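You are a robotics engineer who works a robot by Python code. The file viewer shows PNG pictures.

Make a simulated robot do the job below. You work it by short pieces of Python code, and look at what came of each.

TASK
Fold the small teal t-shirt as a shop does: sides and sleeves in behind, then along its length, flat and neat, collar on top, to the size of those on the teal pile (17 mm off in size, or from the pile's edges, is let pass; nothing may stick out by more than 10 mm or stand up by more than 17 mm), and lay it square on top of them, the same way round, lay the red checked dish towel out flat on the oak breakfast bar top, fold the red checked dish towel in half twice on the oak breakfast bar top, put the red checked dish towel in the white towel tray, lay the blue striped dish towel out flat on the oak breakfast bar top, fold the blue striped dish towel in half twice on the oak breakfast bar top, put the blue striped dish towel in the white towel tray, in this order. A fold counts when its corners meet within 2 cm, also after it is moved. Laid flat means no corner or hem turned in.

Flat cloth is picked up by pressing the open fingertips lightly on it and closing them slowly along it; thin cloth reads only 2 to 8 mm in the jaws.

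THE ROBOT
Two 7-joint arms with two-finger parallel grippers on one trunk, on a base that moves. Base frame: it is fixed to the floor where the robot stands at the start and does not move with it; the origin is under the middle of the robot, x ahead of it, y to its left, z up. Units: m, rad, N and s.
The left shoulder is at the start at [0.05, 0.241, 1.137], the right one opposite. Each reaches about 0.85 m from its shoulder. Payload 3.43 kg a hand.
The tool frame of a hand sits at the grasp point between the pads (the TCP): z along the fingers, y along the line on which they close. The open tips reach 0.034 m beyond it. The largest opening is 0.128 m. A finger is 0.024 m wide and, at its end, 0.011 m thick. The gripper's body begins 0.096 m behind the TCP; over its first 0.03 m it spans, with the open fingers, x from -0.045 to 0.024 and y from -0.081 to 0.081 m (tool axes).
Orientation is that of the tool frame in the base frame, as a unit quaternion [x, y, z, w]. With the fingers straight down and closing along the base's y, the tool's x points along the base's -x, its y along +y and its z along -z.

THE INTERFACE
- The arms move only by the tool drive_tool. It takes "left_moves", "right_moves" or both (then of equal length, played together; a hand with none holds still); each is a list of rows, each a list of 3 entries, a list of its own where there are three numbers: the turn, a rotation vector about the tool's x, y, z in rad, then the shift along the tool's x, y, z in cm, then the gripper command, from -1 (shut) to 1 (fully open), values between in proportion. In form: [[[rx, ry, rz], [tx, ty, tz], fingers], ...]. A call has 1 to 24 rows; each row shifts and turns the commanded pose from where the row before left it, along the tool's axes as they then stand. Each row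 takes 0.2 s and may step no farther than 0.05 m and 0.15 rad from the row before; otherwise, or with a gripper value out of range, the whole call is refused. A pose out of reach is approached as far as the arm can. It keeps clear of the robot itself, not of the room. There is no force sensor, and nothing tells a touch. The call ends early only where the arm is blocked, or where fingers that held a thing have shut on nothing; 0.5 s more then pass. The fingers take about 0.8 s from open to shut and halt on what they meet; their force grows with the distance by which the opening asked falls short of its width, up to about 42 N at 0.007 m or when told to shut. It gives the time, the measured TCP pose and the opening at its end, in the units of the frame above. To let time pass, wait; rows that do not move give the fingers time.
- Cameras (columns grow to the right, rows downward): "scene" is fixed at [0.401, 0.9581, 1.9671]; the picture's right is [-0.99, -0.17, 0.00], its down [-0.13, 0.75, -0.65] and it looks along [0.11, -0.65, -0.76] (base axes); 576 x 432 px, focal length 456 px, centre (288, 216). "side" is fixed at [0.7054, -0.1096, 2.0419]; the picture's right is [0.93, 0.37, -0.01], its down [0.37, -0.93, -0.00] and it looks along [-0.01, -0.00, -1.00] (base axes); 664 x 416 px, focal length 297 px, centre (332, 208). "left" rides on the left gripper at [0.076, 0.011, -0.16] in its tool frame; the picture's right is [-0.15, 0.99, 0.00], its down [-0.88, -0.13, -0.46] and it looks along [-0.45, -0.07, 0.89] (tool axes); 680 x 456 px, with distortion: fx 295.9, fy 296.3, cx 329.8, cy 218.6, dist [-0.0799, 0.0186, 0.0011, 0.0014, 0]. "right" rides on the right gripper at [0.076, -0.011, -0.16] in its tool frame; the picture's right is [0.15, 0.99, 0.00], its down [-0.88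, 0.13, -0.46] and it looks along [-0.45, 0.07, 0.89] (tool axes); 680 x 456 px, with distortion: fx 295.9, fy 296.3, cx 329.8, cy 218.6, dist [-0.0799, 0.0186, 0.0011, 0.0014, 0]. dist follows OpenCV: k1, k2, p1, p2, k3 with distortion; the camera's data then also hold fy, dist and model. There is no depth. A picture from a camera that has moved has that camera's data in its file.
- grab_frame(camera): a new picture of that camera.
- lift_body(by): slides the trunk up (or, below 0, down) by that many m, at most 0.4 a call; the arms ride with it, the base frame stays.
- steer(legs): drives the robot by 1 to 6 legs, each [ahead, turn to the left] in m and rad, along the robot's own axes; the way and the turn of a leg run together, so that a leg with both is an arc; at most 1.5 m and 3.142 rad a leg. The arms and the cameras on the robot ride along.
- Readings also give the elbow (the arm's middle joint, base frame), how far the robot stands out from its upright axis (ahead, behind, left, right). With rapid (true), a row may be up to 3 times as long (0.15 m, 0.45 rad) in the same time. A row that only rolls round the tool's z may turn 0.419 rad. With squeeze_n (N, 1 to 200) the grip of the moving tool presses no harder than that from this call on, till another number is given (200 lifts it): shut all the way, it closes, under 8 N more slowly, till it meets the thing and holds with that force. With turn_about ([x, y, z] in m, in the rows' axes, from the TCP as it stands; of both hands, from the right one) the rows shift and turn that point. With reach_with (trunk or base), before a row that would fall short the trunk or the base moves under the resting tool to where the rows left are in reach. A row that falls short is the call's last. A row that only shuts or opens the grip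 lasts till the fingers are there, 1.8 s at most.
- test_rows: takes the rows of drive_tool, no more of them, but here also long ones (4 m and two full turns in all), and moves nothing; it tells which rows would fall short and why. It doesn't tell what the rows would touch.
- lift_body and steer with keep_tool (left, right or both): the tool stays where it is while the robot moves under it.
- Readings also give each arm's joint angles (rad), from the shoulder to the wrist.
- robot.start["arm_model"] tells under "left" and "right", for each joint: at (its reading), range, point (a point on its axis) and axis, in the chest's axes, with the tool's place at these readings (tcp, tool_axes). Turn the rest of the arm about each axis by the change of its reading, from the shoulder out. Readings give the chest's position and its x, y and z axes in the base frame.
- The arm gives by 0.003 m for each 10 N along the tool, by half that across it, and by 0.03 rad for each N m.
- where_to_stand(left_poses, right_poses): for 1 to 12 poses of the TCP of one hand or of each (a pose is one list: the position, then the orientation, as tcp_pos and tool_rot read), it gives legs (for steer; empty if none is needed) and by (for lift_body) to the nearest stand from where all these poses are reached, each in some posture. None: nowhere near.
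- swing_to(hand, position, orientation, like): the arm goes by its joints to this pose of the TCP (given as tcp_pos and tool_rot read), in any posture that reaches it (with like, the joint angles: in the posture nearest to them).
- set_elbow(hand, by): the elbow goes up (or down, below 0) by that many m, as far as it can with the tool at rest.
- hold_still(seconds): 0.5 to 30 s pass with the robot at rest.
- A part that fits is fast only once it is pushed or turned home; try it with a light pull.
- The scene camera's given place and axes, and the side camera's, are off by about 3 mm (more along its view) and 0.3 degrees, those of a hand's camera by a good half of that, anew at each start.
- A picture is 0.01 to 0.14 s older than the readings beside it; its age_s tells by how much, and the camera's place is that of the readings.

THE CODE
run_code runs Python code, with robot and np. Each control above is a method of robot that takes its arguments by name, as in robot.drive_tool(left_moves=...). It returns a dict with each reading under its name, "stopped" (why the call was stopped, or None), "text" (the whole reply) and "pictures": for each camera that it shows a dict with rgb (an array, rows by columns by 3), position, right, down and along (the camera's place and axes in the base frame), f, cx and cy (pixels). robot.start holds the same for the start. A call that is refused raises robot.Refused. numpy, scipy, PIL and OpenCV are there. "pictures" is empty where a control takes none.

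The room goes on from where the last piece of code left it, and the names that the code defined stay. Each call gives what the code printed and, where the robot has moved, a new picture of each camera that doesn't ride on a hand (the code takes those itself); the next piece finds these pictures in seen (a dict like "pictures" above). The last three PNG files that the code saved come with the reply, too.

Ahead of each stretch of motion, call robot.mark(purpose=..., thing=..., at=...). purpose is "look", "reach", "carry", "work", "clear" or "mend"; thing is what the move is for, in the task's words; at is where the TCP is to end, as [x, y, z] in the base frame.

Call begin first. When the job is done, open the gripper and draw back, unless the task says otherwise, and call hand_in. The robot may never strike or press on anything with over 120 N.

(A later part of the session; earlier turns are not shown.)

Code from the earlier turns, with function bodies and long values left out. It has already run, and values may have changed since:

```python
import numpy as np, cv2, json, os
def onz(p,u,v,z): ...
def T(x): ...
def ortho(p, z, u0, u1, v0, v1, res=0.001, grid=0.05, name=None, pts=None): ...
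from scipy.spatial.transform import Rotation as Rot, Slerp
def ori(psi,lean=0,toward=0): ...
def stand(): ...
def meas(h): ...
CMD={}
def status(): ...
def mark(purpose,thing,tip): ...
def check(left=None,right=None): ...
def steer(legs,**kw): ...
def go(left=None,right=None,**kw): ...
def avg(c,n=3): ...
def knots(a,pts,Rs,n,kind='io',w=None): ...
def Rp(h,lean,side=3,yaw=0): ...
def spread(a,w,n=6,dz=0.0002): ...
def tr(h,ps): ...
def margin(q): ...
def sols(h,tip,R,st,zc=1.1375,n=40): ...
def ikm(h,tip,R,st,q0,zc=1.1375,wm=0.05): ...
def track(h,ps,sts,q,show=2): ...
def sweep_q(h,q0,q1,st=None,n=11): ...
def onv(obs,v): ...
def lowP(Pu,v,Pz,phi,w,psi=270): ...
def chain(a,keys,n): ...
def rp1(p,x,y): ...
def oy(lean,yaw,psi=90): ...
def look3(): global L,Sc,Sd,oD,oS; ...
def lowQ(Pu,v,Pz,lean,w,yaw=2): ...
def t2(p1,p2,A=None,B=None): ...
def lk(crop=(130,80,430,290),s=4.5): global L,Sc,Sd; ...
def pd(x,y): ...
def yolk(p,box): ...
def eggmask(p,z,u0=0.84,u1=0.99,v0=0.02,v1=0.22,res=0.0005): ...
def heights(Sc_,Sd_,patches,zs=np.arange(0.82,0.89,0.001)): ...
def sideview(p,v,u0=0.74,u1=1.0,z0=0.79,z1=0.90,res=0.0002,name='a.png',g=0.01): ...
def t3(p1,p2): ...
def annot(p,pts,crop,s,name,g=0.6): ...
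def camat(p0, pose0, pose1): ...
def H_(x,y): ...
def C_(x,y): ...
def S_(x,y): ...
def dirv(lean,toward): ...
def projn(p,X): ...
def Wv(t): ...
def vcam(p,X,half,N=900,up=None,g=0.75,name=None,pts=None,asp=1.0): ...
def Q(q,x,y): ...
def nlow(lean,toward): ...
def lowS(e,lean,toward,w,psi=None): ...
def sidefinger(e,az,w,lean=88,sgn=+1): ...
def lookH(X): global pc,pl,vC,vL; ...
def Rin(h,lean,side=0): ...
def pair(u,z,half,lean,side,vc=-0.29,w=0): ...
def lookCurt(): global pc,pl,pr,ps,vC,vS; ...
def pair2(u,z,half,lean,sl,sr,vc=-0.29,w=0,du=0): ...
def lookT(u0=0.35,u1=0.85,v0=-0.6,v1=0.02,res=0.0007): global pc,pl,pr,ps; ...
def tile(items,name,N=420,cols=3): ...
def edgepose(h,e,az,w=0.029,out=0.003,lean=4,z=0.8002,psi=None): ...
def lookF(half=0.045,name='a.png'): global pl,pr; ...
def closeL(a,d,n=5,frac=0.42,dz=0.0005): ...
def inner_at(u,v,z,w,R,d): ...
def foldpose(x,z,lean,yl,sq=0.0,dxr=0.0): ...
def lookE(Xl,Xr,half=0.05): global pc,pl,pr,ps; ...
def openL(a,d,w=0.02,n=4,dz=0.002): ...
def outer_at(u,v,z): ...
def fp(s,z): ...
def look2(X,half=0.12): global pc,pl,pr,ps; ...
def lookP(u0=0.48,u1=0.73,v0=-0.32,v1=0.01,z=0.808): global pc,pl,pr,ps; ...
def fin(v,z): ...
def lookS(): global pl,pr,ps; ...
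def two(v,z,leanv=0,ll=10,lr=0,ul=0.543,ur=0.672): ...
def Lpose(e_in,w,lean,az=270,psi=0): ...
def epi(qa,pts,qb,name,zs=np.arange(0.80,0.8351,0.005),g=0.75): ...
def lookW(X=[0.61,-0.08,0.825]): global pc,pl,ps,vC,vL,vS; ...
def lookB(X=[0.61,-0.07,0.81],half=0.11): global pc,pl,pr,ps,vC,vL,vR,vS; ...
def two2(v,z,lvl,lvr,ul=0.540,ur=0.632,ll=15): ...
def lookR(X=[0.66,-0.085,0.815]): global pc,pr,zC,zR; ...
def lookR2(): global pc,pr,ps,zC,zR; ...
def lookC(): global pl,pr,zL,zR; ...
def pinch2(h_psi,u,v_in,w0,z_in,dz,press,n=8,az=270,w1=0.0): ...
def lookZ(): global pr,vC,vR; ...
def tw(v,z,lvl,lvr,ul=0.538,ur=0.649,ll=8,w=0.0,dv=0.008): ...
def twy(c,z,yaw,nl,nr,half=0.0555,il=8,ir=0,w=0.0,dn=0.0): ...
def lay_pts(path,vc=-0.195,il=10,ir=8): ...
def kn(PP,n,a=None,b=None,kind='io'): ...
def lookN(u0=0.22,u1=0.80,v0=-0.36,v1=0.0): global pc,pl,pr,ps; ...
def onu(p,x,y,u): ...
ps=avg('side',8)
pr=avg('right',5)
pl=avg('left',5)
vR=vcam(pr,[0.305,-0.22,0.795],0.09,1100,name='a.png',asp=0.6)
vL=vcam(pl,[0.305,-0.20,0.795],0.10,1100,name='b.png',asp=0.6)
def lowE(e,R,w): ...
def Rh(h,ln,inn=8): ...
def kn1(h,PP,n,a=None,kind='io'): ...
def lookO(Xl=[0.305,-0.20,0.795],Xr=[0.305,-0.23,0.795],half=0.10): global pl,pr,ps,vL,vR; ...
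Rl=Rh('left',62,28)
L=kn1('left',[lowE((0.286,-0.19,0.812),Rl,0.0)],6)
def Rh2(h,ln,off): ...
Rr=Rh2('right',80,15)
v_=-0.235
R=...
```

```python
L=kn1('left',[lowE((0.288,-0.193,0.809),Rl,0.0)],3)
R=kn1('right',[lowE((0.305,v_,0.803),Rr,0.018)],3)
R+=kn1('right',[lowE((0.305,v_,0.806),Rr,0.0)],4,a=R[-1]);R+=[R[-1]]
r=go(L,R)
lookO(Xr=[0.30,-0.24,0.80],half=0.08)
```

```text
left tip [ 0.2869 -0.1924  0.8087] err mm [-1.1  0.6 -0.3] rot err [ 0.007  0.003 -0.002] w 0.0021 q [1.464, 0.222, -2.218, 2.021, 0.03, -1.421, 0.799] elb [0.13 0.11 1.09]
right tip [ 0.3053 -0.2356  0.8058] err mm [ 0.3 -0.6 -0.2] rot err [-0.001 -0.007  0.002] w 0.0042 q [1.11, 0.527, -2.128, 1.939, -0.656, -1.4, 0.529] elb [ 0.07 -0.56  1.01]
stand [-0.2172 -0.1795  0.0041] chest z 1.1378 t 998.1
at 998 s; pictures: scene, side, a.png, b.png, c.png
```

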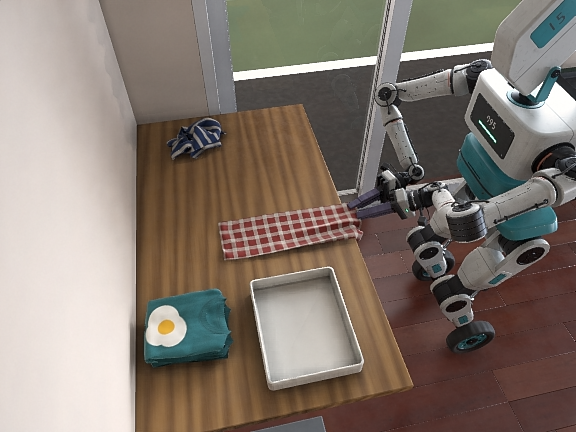

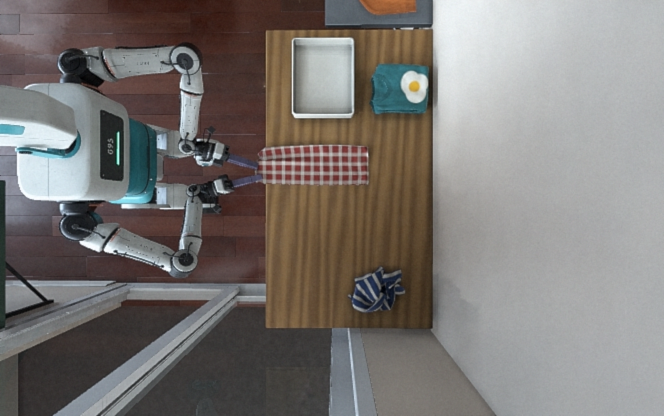

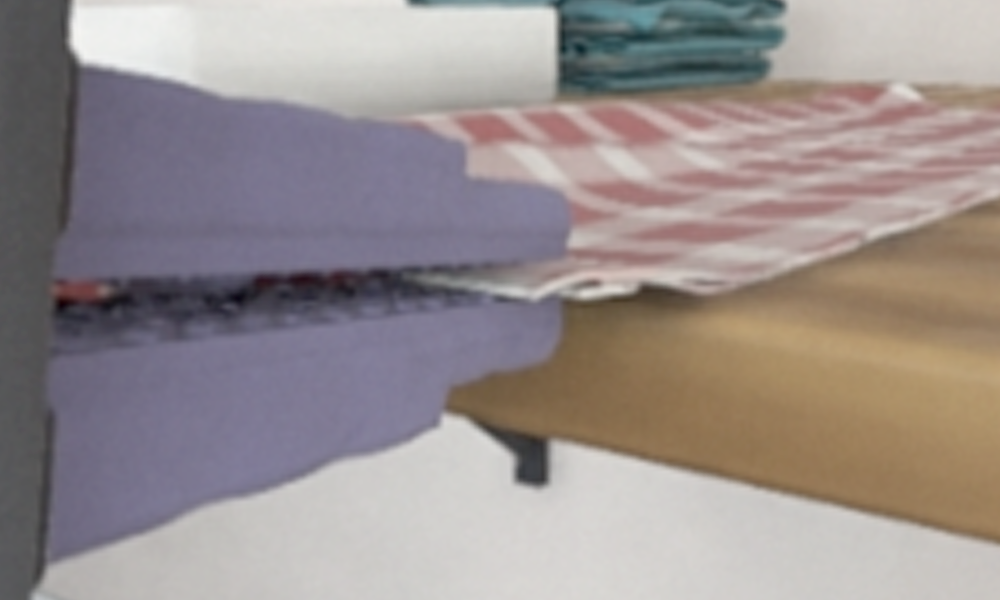

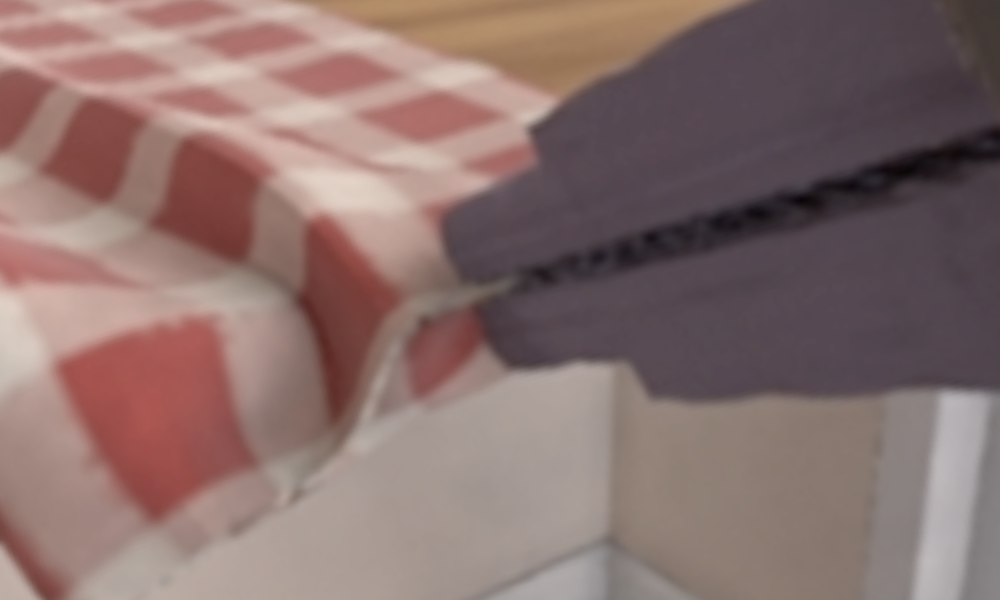

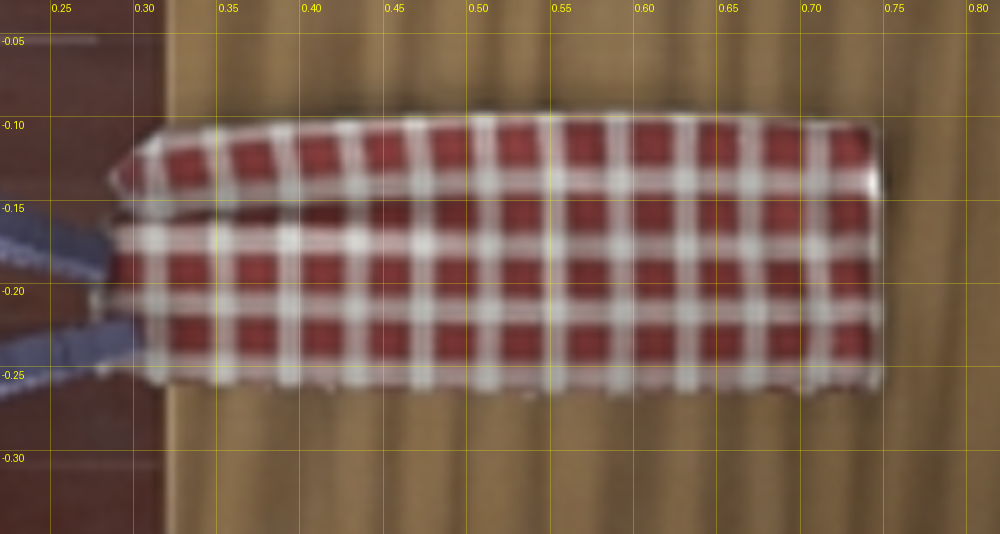

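```python
mark('reach','red checked dish towel',(0.303,-0.118,0.808))
Rl2=Rh2('left',72,10)
L=kn1('left',[lowE((0.288,-0.193,0.809),Rl,0.013)],2)
L+=kn1('left',[lowE((0.300,-0.186,0.809),Rh2('left',66,14),0.016),lowE((0.304,-0.16,0.806),Rh2('left',70,12),0.018),lowE((0.304,-0.128,0.806),Rl2,0.018)],10,a=L[-1])
print(check(L,None))
r=go(L,None)
lookO(Xl=[0.305,-0.13,0.80],Xr=[0.30,-0.2,0.80],half=0.08)
```

```text
every row is in reach
left tip [ 0.3057 -0.128   0.8148] err mm [-1.1  0.   0.2] rot err [-0.004  0.     0.001] w 0.0169 q [1.321, 0.401, -2.215, 2.026, -0.281, -1.515, 0.581] elb [0.11 0.17 1.05]
right tip [ 0.3051 -0.2357  0.8052] err mm [ 0.1 -0.7 -0.8] rot err [-0.002 -0.006  0.003] w 0.004 q [1.11, 0.527, -2.128, 1.939, -0.654, -1.4, 0.527] elb [ 0.07 -0.56  1.01]
stand [-0.2172 -0.1795  0.0041] chest z 1.1378 t 1000.8
at 1001 s; pictures: scene, side, a.png, b.png, c.png
```

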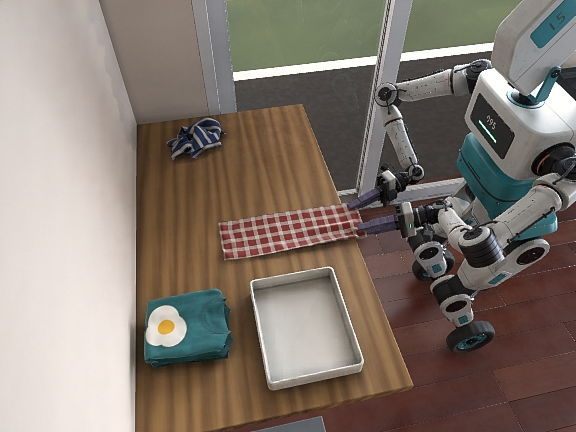

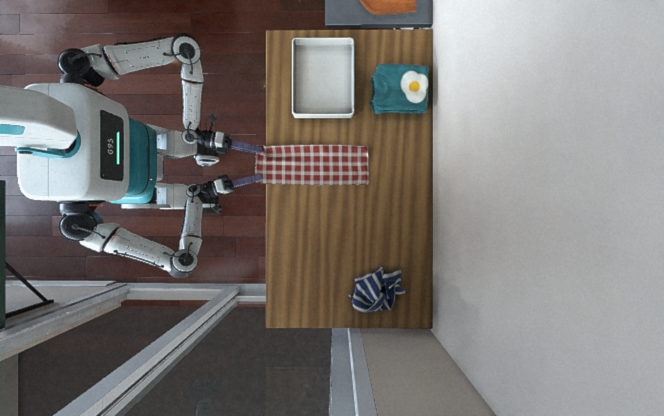

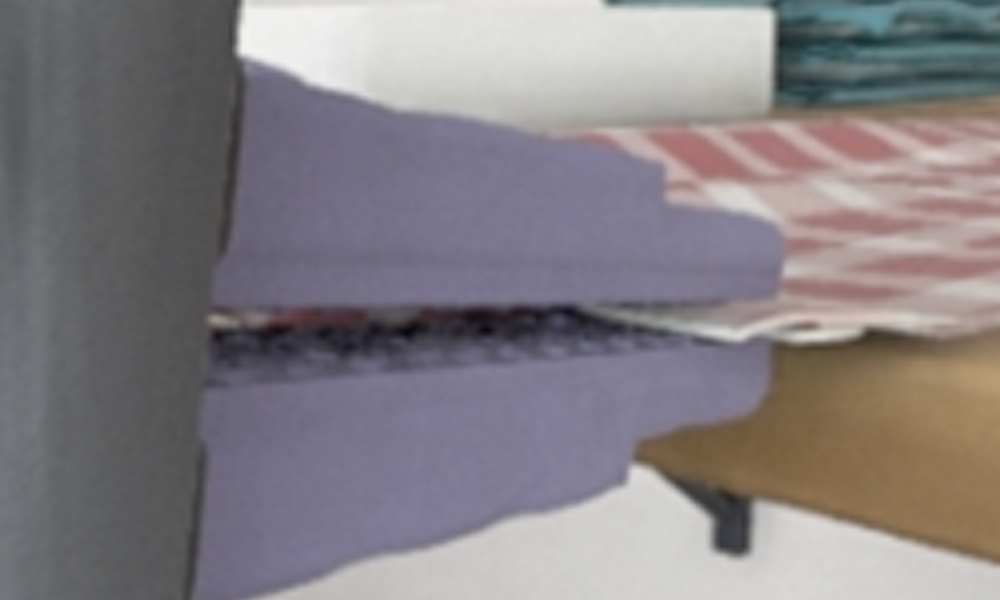

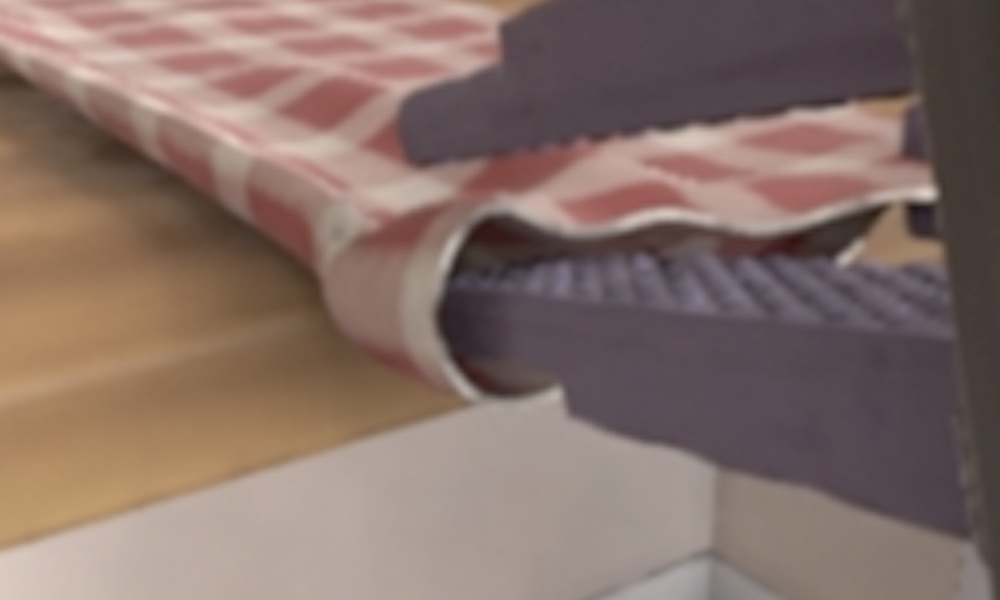

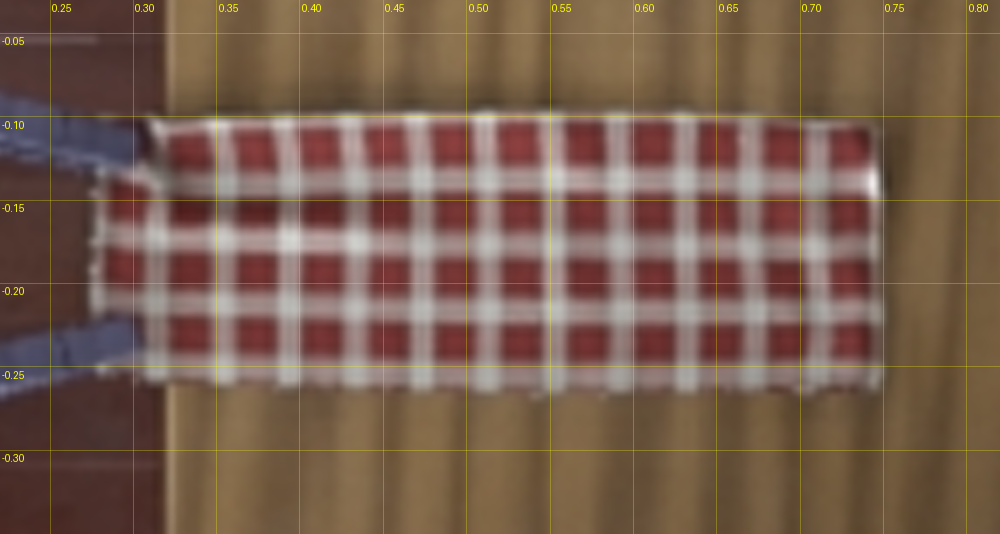

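```python
L=kn1('left',[lowE((0.304,-0.121,0.806),Rl2,0.014)],2)
L+=kn1('left',[lowE((0.304,-0.121,0.807),Rl2,0.0)],3,a=L[-1]);L+=[L[-1]]
r=go(L,None)
print(r['left_gripper_width'])
def f2(u,z,ln,dv=0.0,dul=0.0):
    return [(np.array([u+dul,-0.121+dv,z]),Rh2('left',ln,10),0.0),(np.array([u,-0.2355+dv,z]),Rh2('right',ln,15),0.0)]
if r['left_gripper_width']>0.0012:
    mark('work','red checked dish towel',(0.723,-0.24,0.812))
    L,R=kn([f2(0.328,0.852,55,-0.001),f2(0.39,0.905,25,-0.002)],11)
    print(check(L,R))
    r=go(L,R)
lookN(0.22,0.85,-0.40,0.02)
```

```text
left tip [ 0.3026 -0.1214  0.8069] err mm [-1.4 -0.4 -0.1] rot err [-0.005 -0.     0.   ] w 0.0019 q [1.283, 0.431, -2.206, 2.023, -0.325, -1.503, 0.572] elb [0.11 0.18 1.04]
right tip [ 0.3049 -0.2354  0.8051] err mm [-0.1 -0.4 -0.9] rot err [-0.002 -0.006  0.003] w 0.004 q [1.11, 0.527, -2.129, 1.939, -0.654, -1.398, 0.527] elb [ 0.07 -0.56  1.01]
stand [-0.2172 -0.1795  0.0041] chest z 1.1379 t 1002.2
0.0019
every row is in reach
left tip [ 0.3892 -0.1233  0.9053] err mm [-0.8 -0.3  0.3] rot err [-0.003 -0.002 -0.001] w 0.0021 q [1.777, 0.433, -1.836, 1.541, 1.435, -1.045, -0.428] elb [0.12 0.17 1.19]
right tip [ 0.3899 -0.2377  0.9049] err mm [-0.1 -0.2 -0.1] rot err [ 0.002 -0.006  0.002] w 0.004 q [1.765, 0.499, -1.836, 1.566, 1.475, -0.956, -0.499] elb [ 0.11 -0.55  1.19]
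stand [-0.2172 -0.1795  0.0041] chest z 1.1384 t 1004.9
at 1005 s; pictures: scene, side, a.png, b.png, c.png
```

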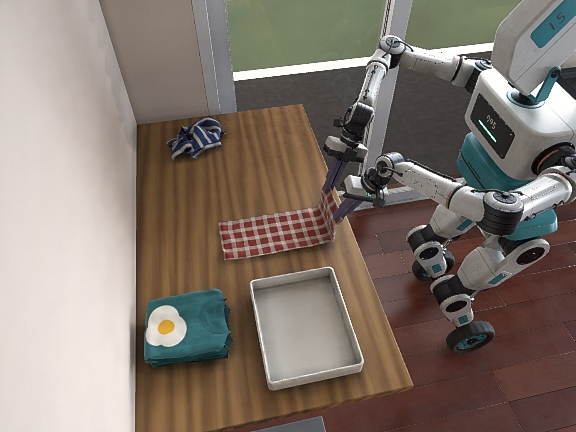

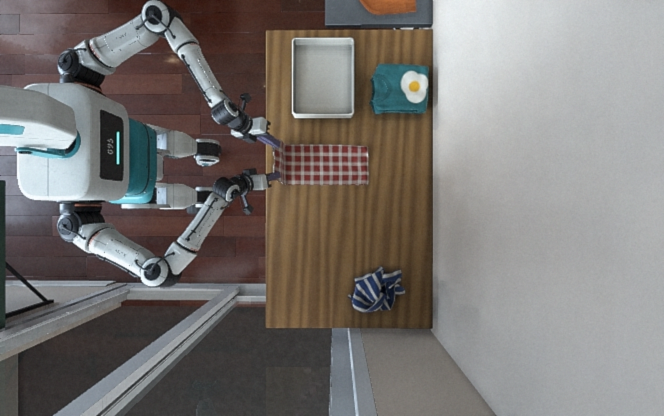

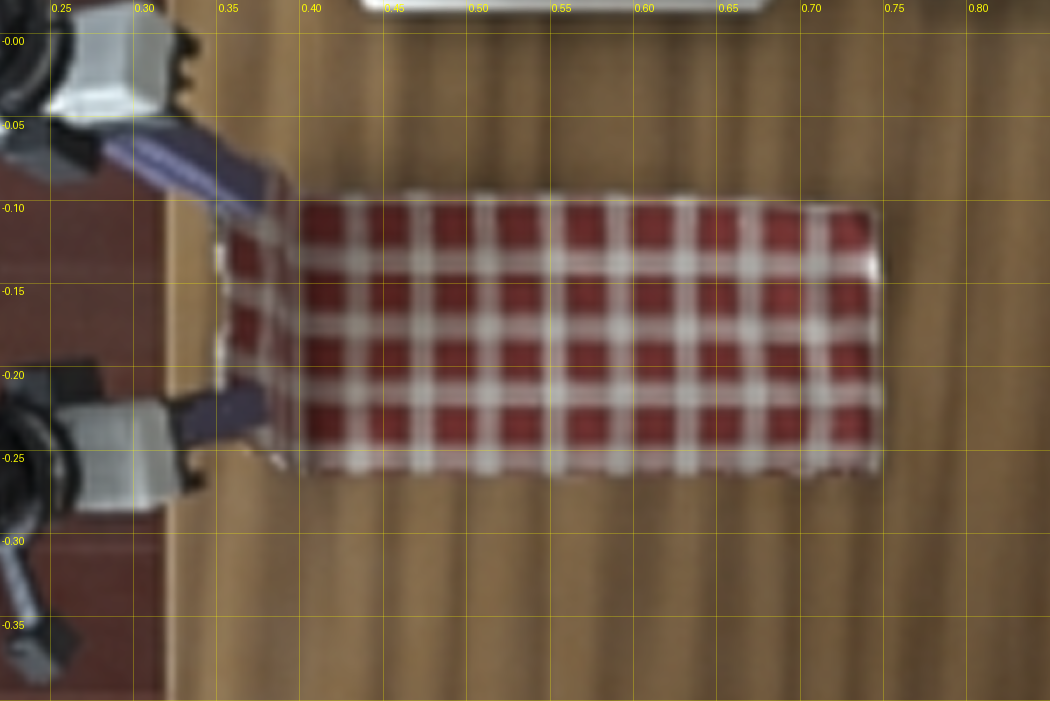

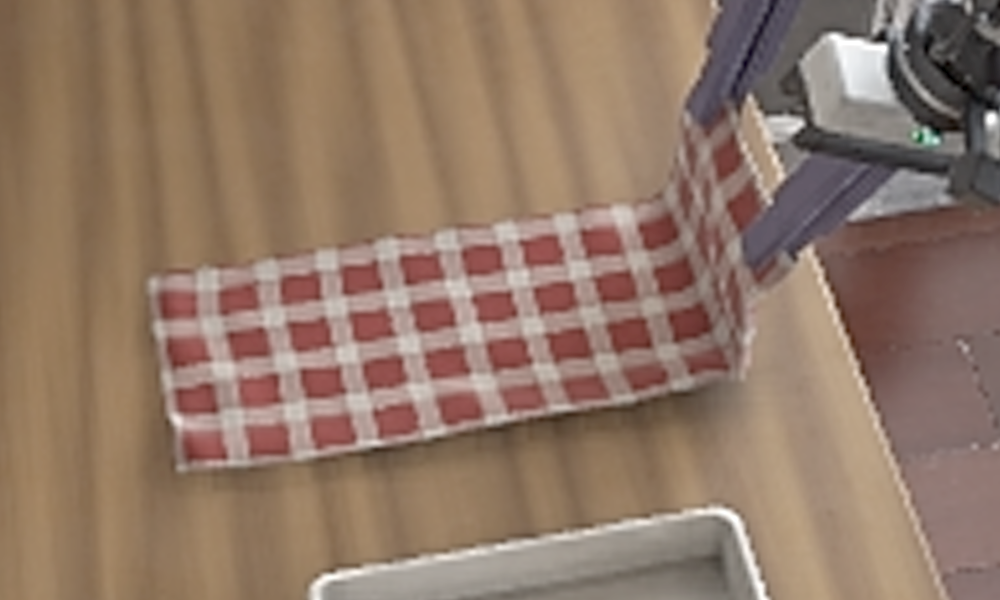

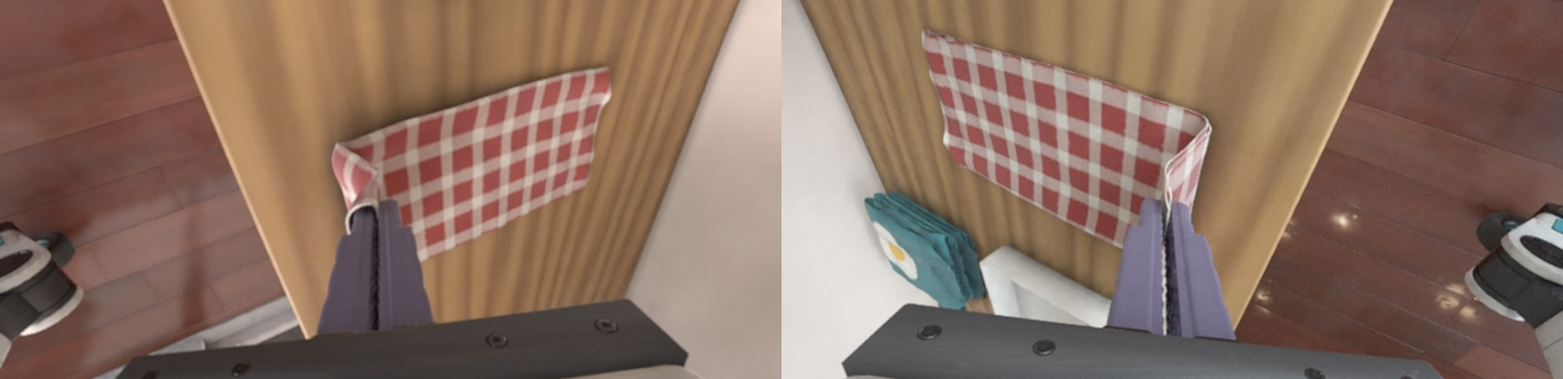

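```python
r=steer([[0.19,0]],keep_tool='both'); st=stand(); print(st, meas('left')[0], meas('right')[0])
r=steer([[(0.143-st[0]),0]]); status()
L,R=kn([f2(0.635,0.872,8,-0.004),f2(0.695,0.83,-2,-0.005)],8)
print(check(L,R))
lookN(0.35,0.85,-0.40,0.02)
```

```text
[-0.0271 -0.1791 -0.0039] [ 0.3914 -0.1232  0.9049] [ 0.391  -0.2373  0.9044]
left tip [ 0.565  -0.1246  0.9047] err mm [0. 0. 0.] rot err [0. 0. 0.] w 0.0019 q [1.888, 0.581, -1.857, 2.29, 1.218, -1.203, 0.194] elb [0.46 0.22 1.22]
right tip [ 0.5642 -0.2382  0.9042] err mm [0. 0. 0.] rot err [0. 0. 0.] w 0.004 q [1.869, 0.679, -1.866, 2.323, 1.182, -1.112, 0.136] elb [ 0.44 -0.6   1.21]
stand [ 0.1454 -0.1778 -0.0029] chest z 1.1384 t 1011.3
every row is in reach
at 1011 s; pictures: scene, side, a.png, b.png, c.png
```

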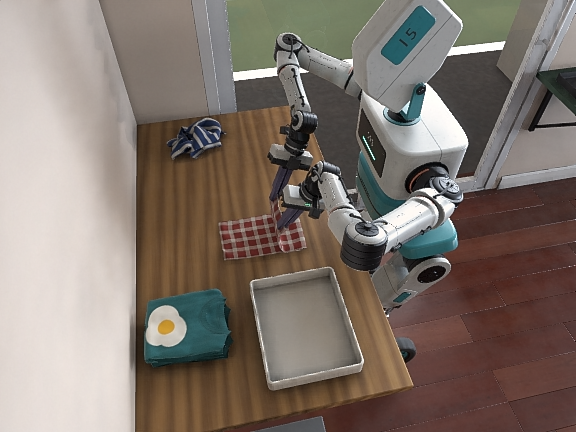

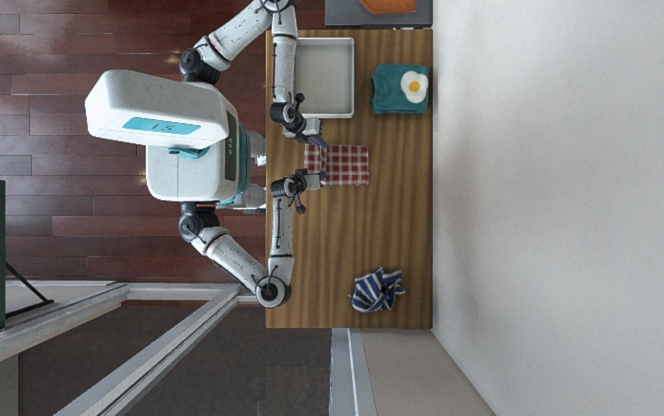

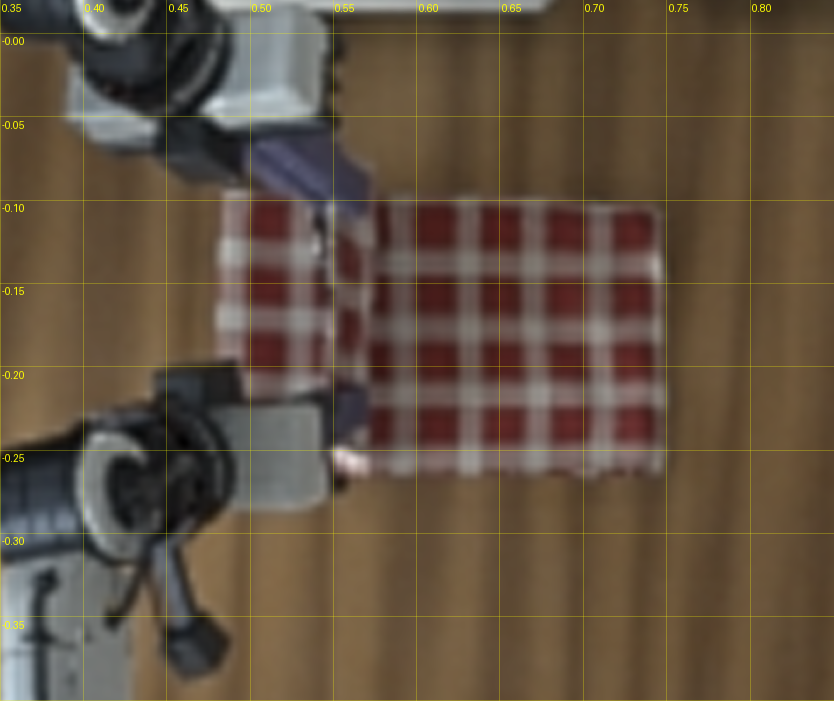

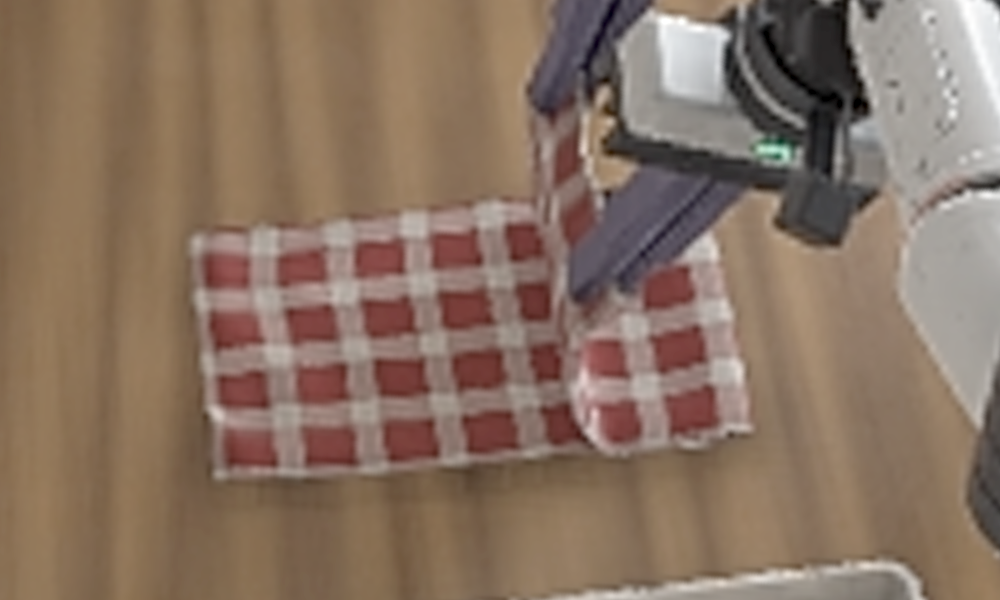

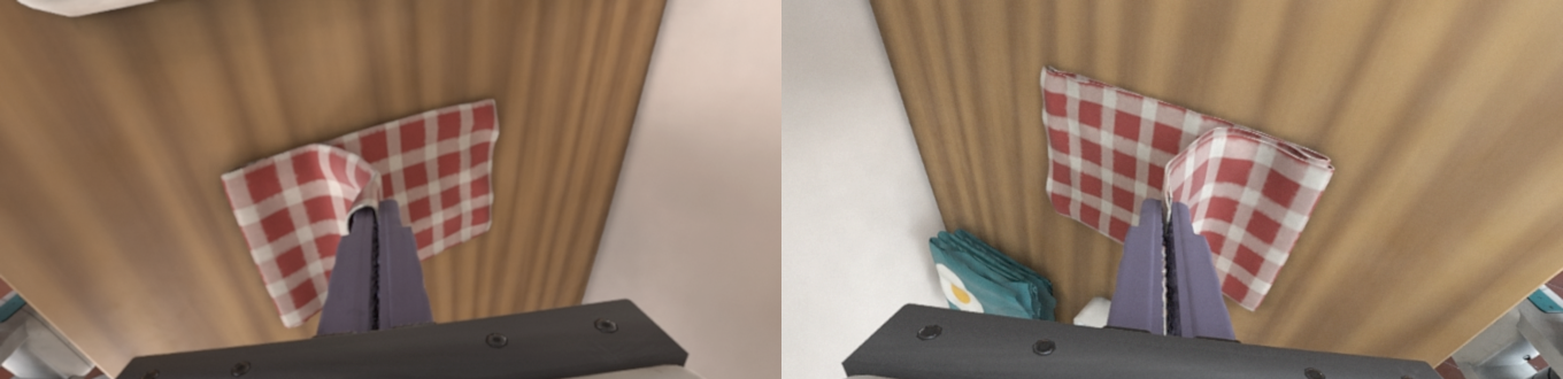

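```python
L,R=kn([f2(0.63,0.885,10,-0.005),f2(0.695,0.83,-2,-0.006)],9)
r=go(L,R)
def lookE(XR=[0.72,-0.25,0.805],XL=[0.72,-0.115,0.805],half=0.085,box=(0.42,0.85,-0.36,-0.02)):
    global pl,pr,ps,vL,vR
    pl=avg('left',4);pr=avg('right',4);ps=avg('side',6)
    vR=vcam(pr,XR,half,1000,name='a.png',asp=0.6)
    vL=vcam(pl,XL,half,1000,name='b.png',asp=0.6)
    ortho(ps,0.803,*box,res=0.0005,name='c.png')
lookE()
```

```text
left tip [ 0.6951 -0.1276  0.8301] err mm [ 0.1 -0.6  0.1] rot err [-0.002 -0.002  0.   ] w 0.0019 q [1.607, 0.305, -1.773, 1.194, 1.817, -1.292, -0.721] elb [0.5  0.14 1.14]
right tip [ 0.6947 -0.2403  0.8303] err mm [-0.3  1.2  0.3] rot err [ 0.002 -0.002  0.003] w 0.004 q [1.614, 0.375, -1.801, 1.232, 1.895, -1.213, -0.789] elb [ 0.49 -0.52  1.14]
stand [ 0.1494 -0.1791 -0.0089] chest z 1.1362 t 1013.7
at 1014 s; pictures: scene, side, a.png, b.png, c.png
```

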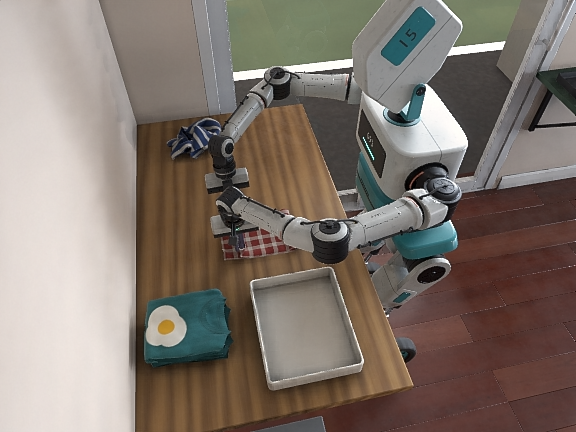

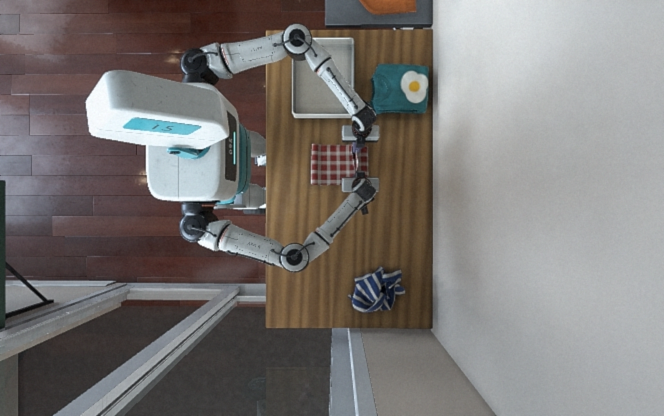

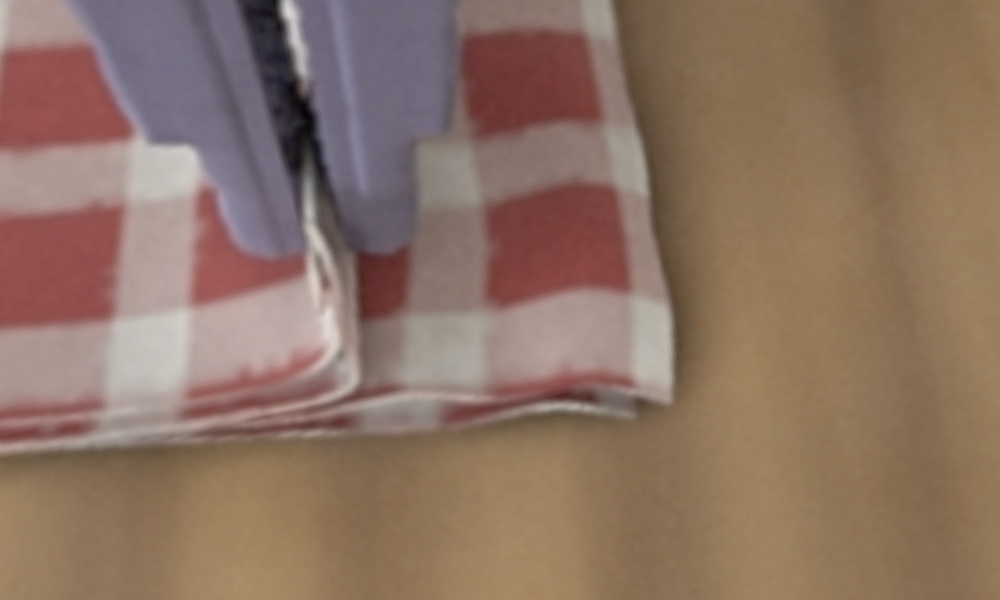

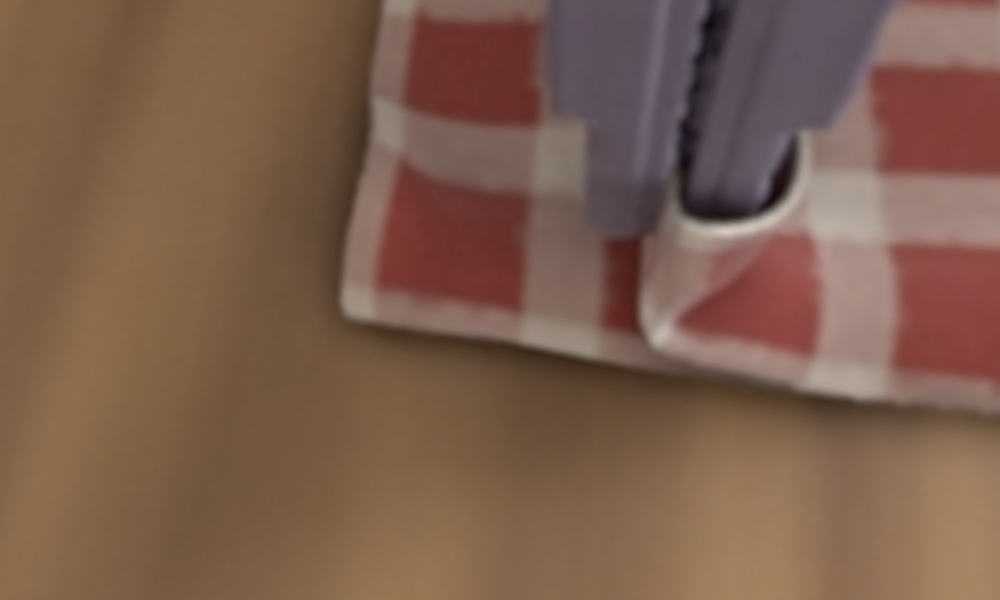

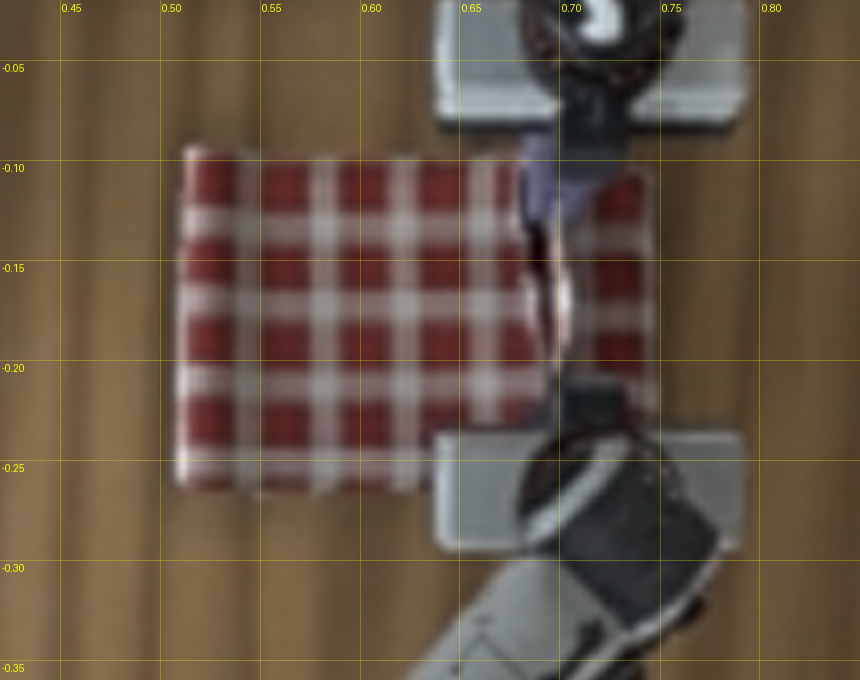

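```python
print('c2',T(onz(vR,672,403,0.804)).round(4),'c1',T(onz(vR,636,418,0.802)).round(4))
print('ply2 stripe1',T(onz(vR,445,385,0.804)).round(4),'ply1 stripe1',T(onz(vR,400,425,0.802)).round(4))
print('ply4 stripe10 edge',T(onz(vR,140,405,0.807)).round(4),'ply3',T(onz(vR,135,428,0.805)).round(4),'ply1 edge',T(onz(vR,135,445,0.802)).round(4))
print('crease far',T(onz(vL,343,315,0.805)).round(4),'stripe1',T(onz(vL,562,348,0.806)).round(4),'top stripe10',T(onz(vL,850,392,0.81)).round(4))
```

```text
c2 [ 0.7467 -0.2709  0.804 ] c1 [ 0.7408 -0.2723  0.802 ]
ply2 stripe1 [ 0.7099 -0.265   0.804 ] ply1 stripe1 [ 0.7021 -0.2708  0.802 ]
ply4 stripe10 edge [ 0.6609 -0.2667  0.807 ] ply3 [ 0.6598 -0.2697  0.805 ] ply1 edge [ 0.6592 -0.2713  0.802 ]
crease far [ 0.7462 -0.1099  0.805 ] stripe1 [ 0.7089 -0.1066  0.806 ] top stripe10 [ 0.6624 -0.1011  0.81  ]
at 1014 s; pictures: none, as the robot has not moved
```

```python
def f3(u,z,ln,vl,vr,dul=0.0):
    return [(np.array([u+dul,vl,z]),Rh2('left',ln,10),0.0),(np.array([u,vr,z]),Rh2('right',ln,15),0.0)]
L,R=kn([f3(0.709,0.822,-6,-0.130,-0.2425),f3(0.717,0.813,-9,-0.132,-0.243)],5)
d=np.array([1.,0,0])
L+=openL(L[-1],d,0.036,4,0.005); R+=openL(R[-1],d,0.036,4,0.005)
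print(check(L,R))
r=go(L,R)
lookE()
```

```text
every row is in reach
left tip [ 0.7346 -0.132   0.8181] err mm [-0.4  0.   0.1] rot err [-0.003  0.004 -0.003] w 0.0359 q [1.515, 0.002, -1.742, 0.506, 1.927, -1.499, -1.08] elb [0.51 0.04 1.12]
right tip [ 0.7352 -0.2428  0.8187] err mm [0.2 0.2 0.7] rot err [0.003 0.    0.002] w 0.0359 q [1.517, 0.117, -1.742, 0.623, 1.995, -1.44, -1.096] elb [ 0.51 -0.44  1.12]
stand [ 0.1494 -0.1791 -0.0089] chest z 1.1378 t 1016.0
at 1016 s; pictures: scene, side, a.png, b.png, c.png
```

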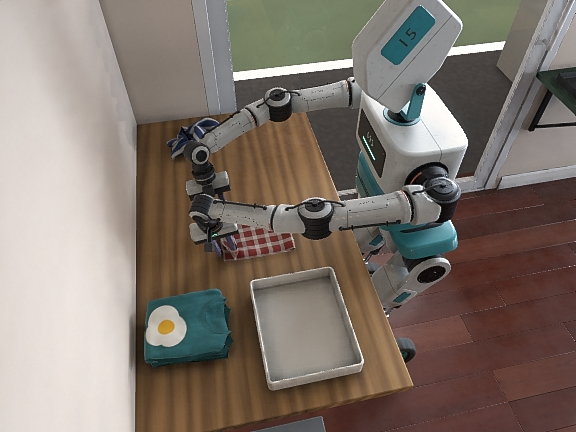

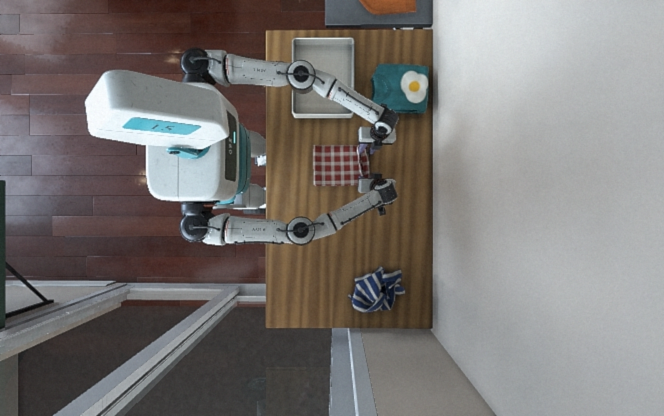

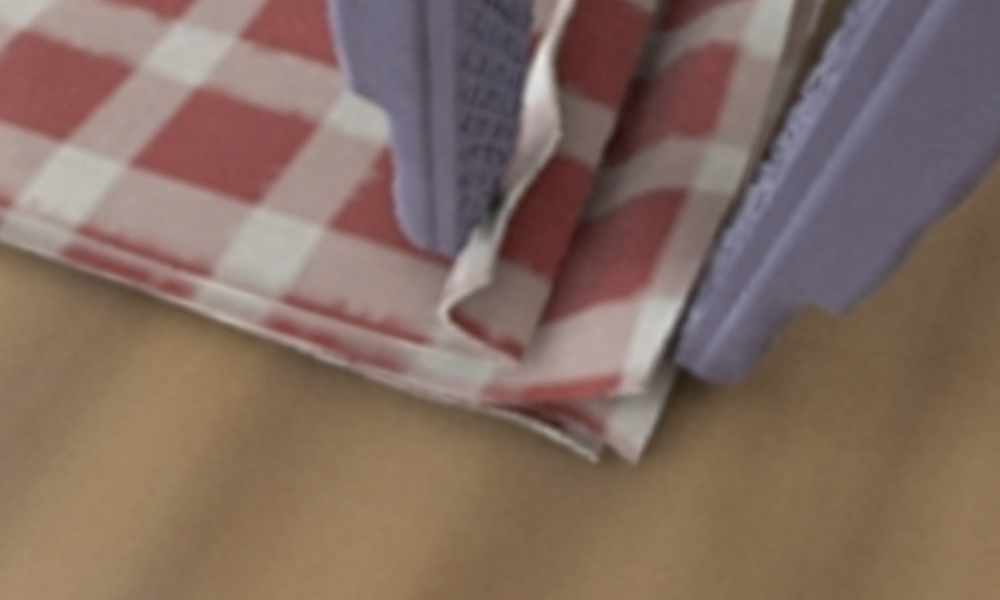

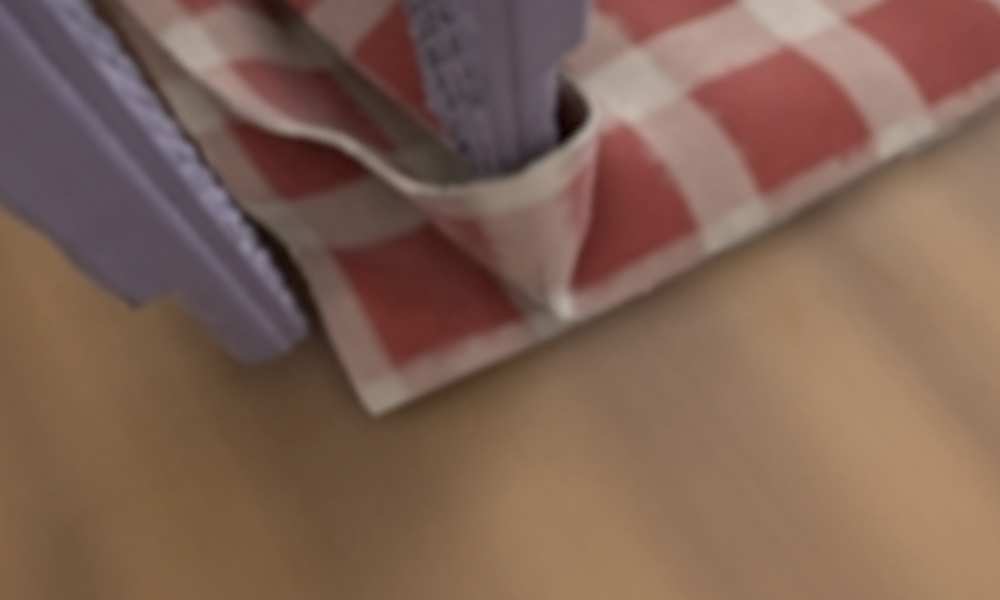

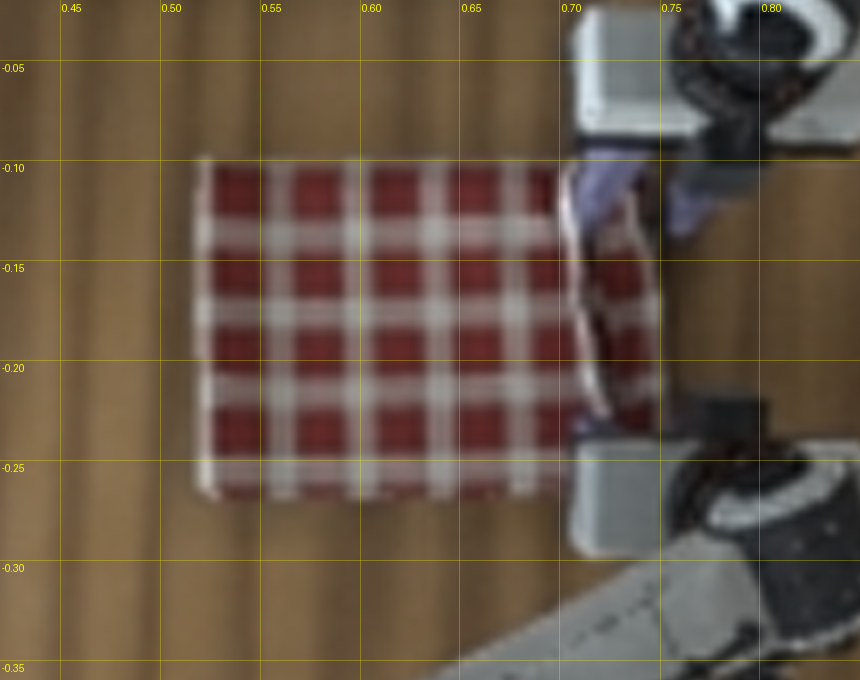

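```python
mark('clear','red checked dish towel',(0.72,-0.243,0.87))
a=CMD['left'];b=CMD['right']
L=knots(a,[a[0]+[0.004,-0.008,0.008],a[0]+[0.006,-0.004,0.03],a[0]+[-0.005,0.004,0.055]],[a[1],Rh2('left',-6,10),Rh2('left',0,10)],7)
R=knots(b,[b[0]+[0.004,-0.002,0.008],b[0]+[0.006,-0.004,0.03],b[0]+[-0.005,-0.008,0.055]],[b[1],Rh2('right',-6,15),Rh2('right',0,15)],7)
print(check(L,R))
r=go(L,R)
lookE()
```

```text
every row is in reach
left tip [ 0.7297 -0.1279  0.8732] err mm [-0.3  0.1  0.2] rot err [-0.001  0.002  0.001] w 0.0359 q [1.67, 0.237, -1.759, 1.028, 1.868, -1.36, -0.813] elb [0.5  0.11 1.16]
right tip [ 0.7287 -0.2503  0.8735] err mm [-1.3  0.7  0.5] rot err [-0.003  0.003  0.001] w 0.0359 q [1.674, 0.335, -1.777, 1.091, 1.937, -1.299, -0.874] elb [ 0.49 -0.5   1.16]
stand [ 0.1494 -0.1791 -0.0089] chest z 1.1361 t 1018.4
at 1018 s; pictures: scene, side, a.png, b.png, c.png
```

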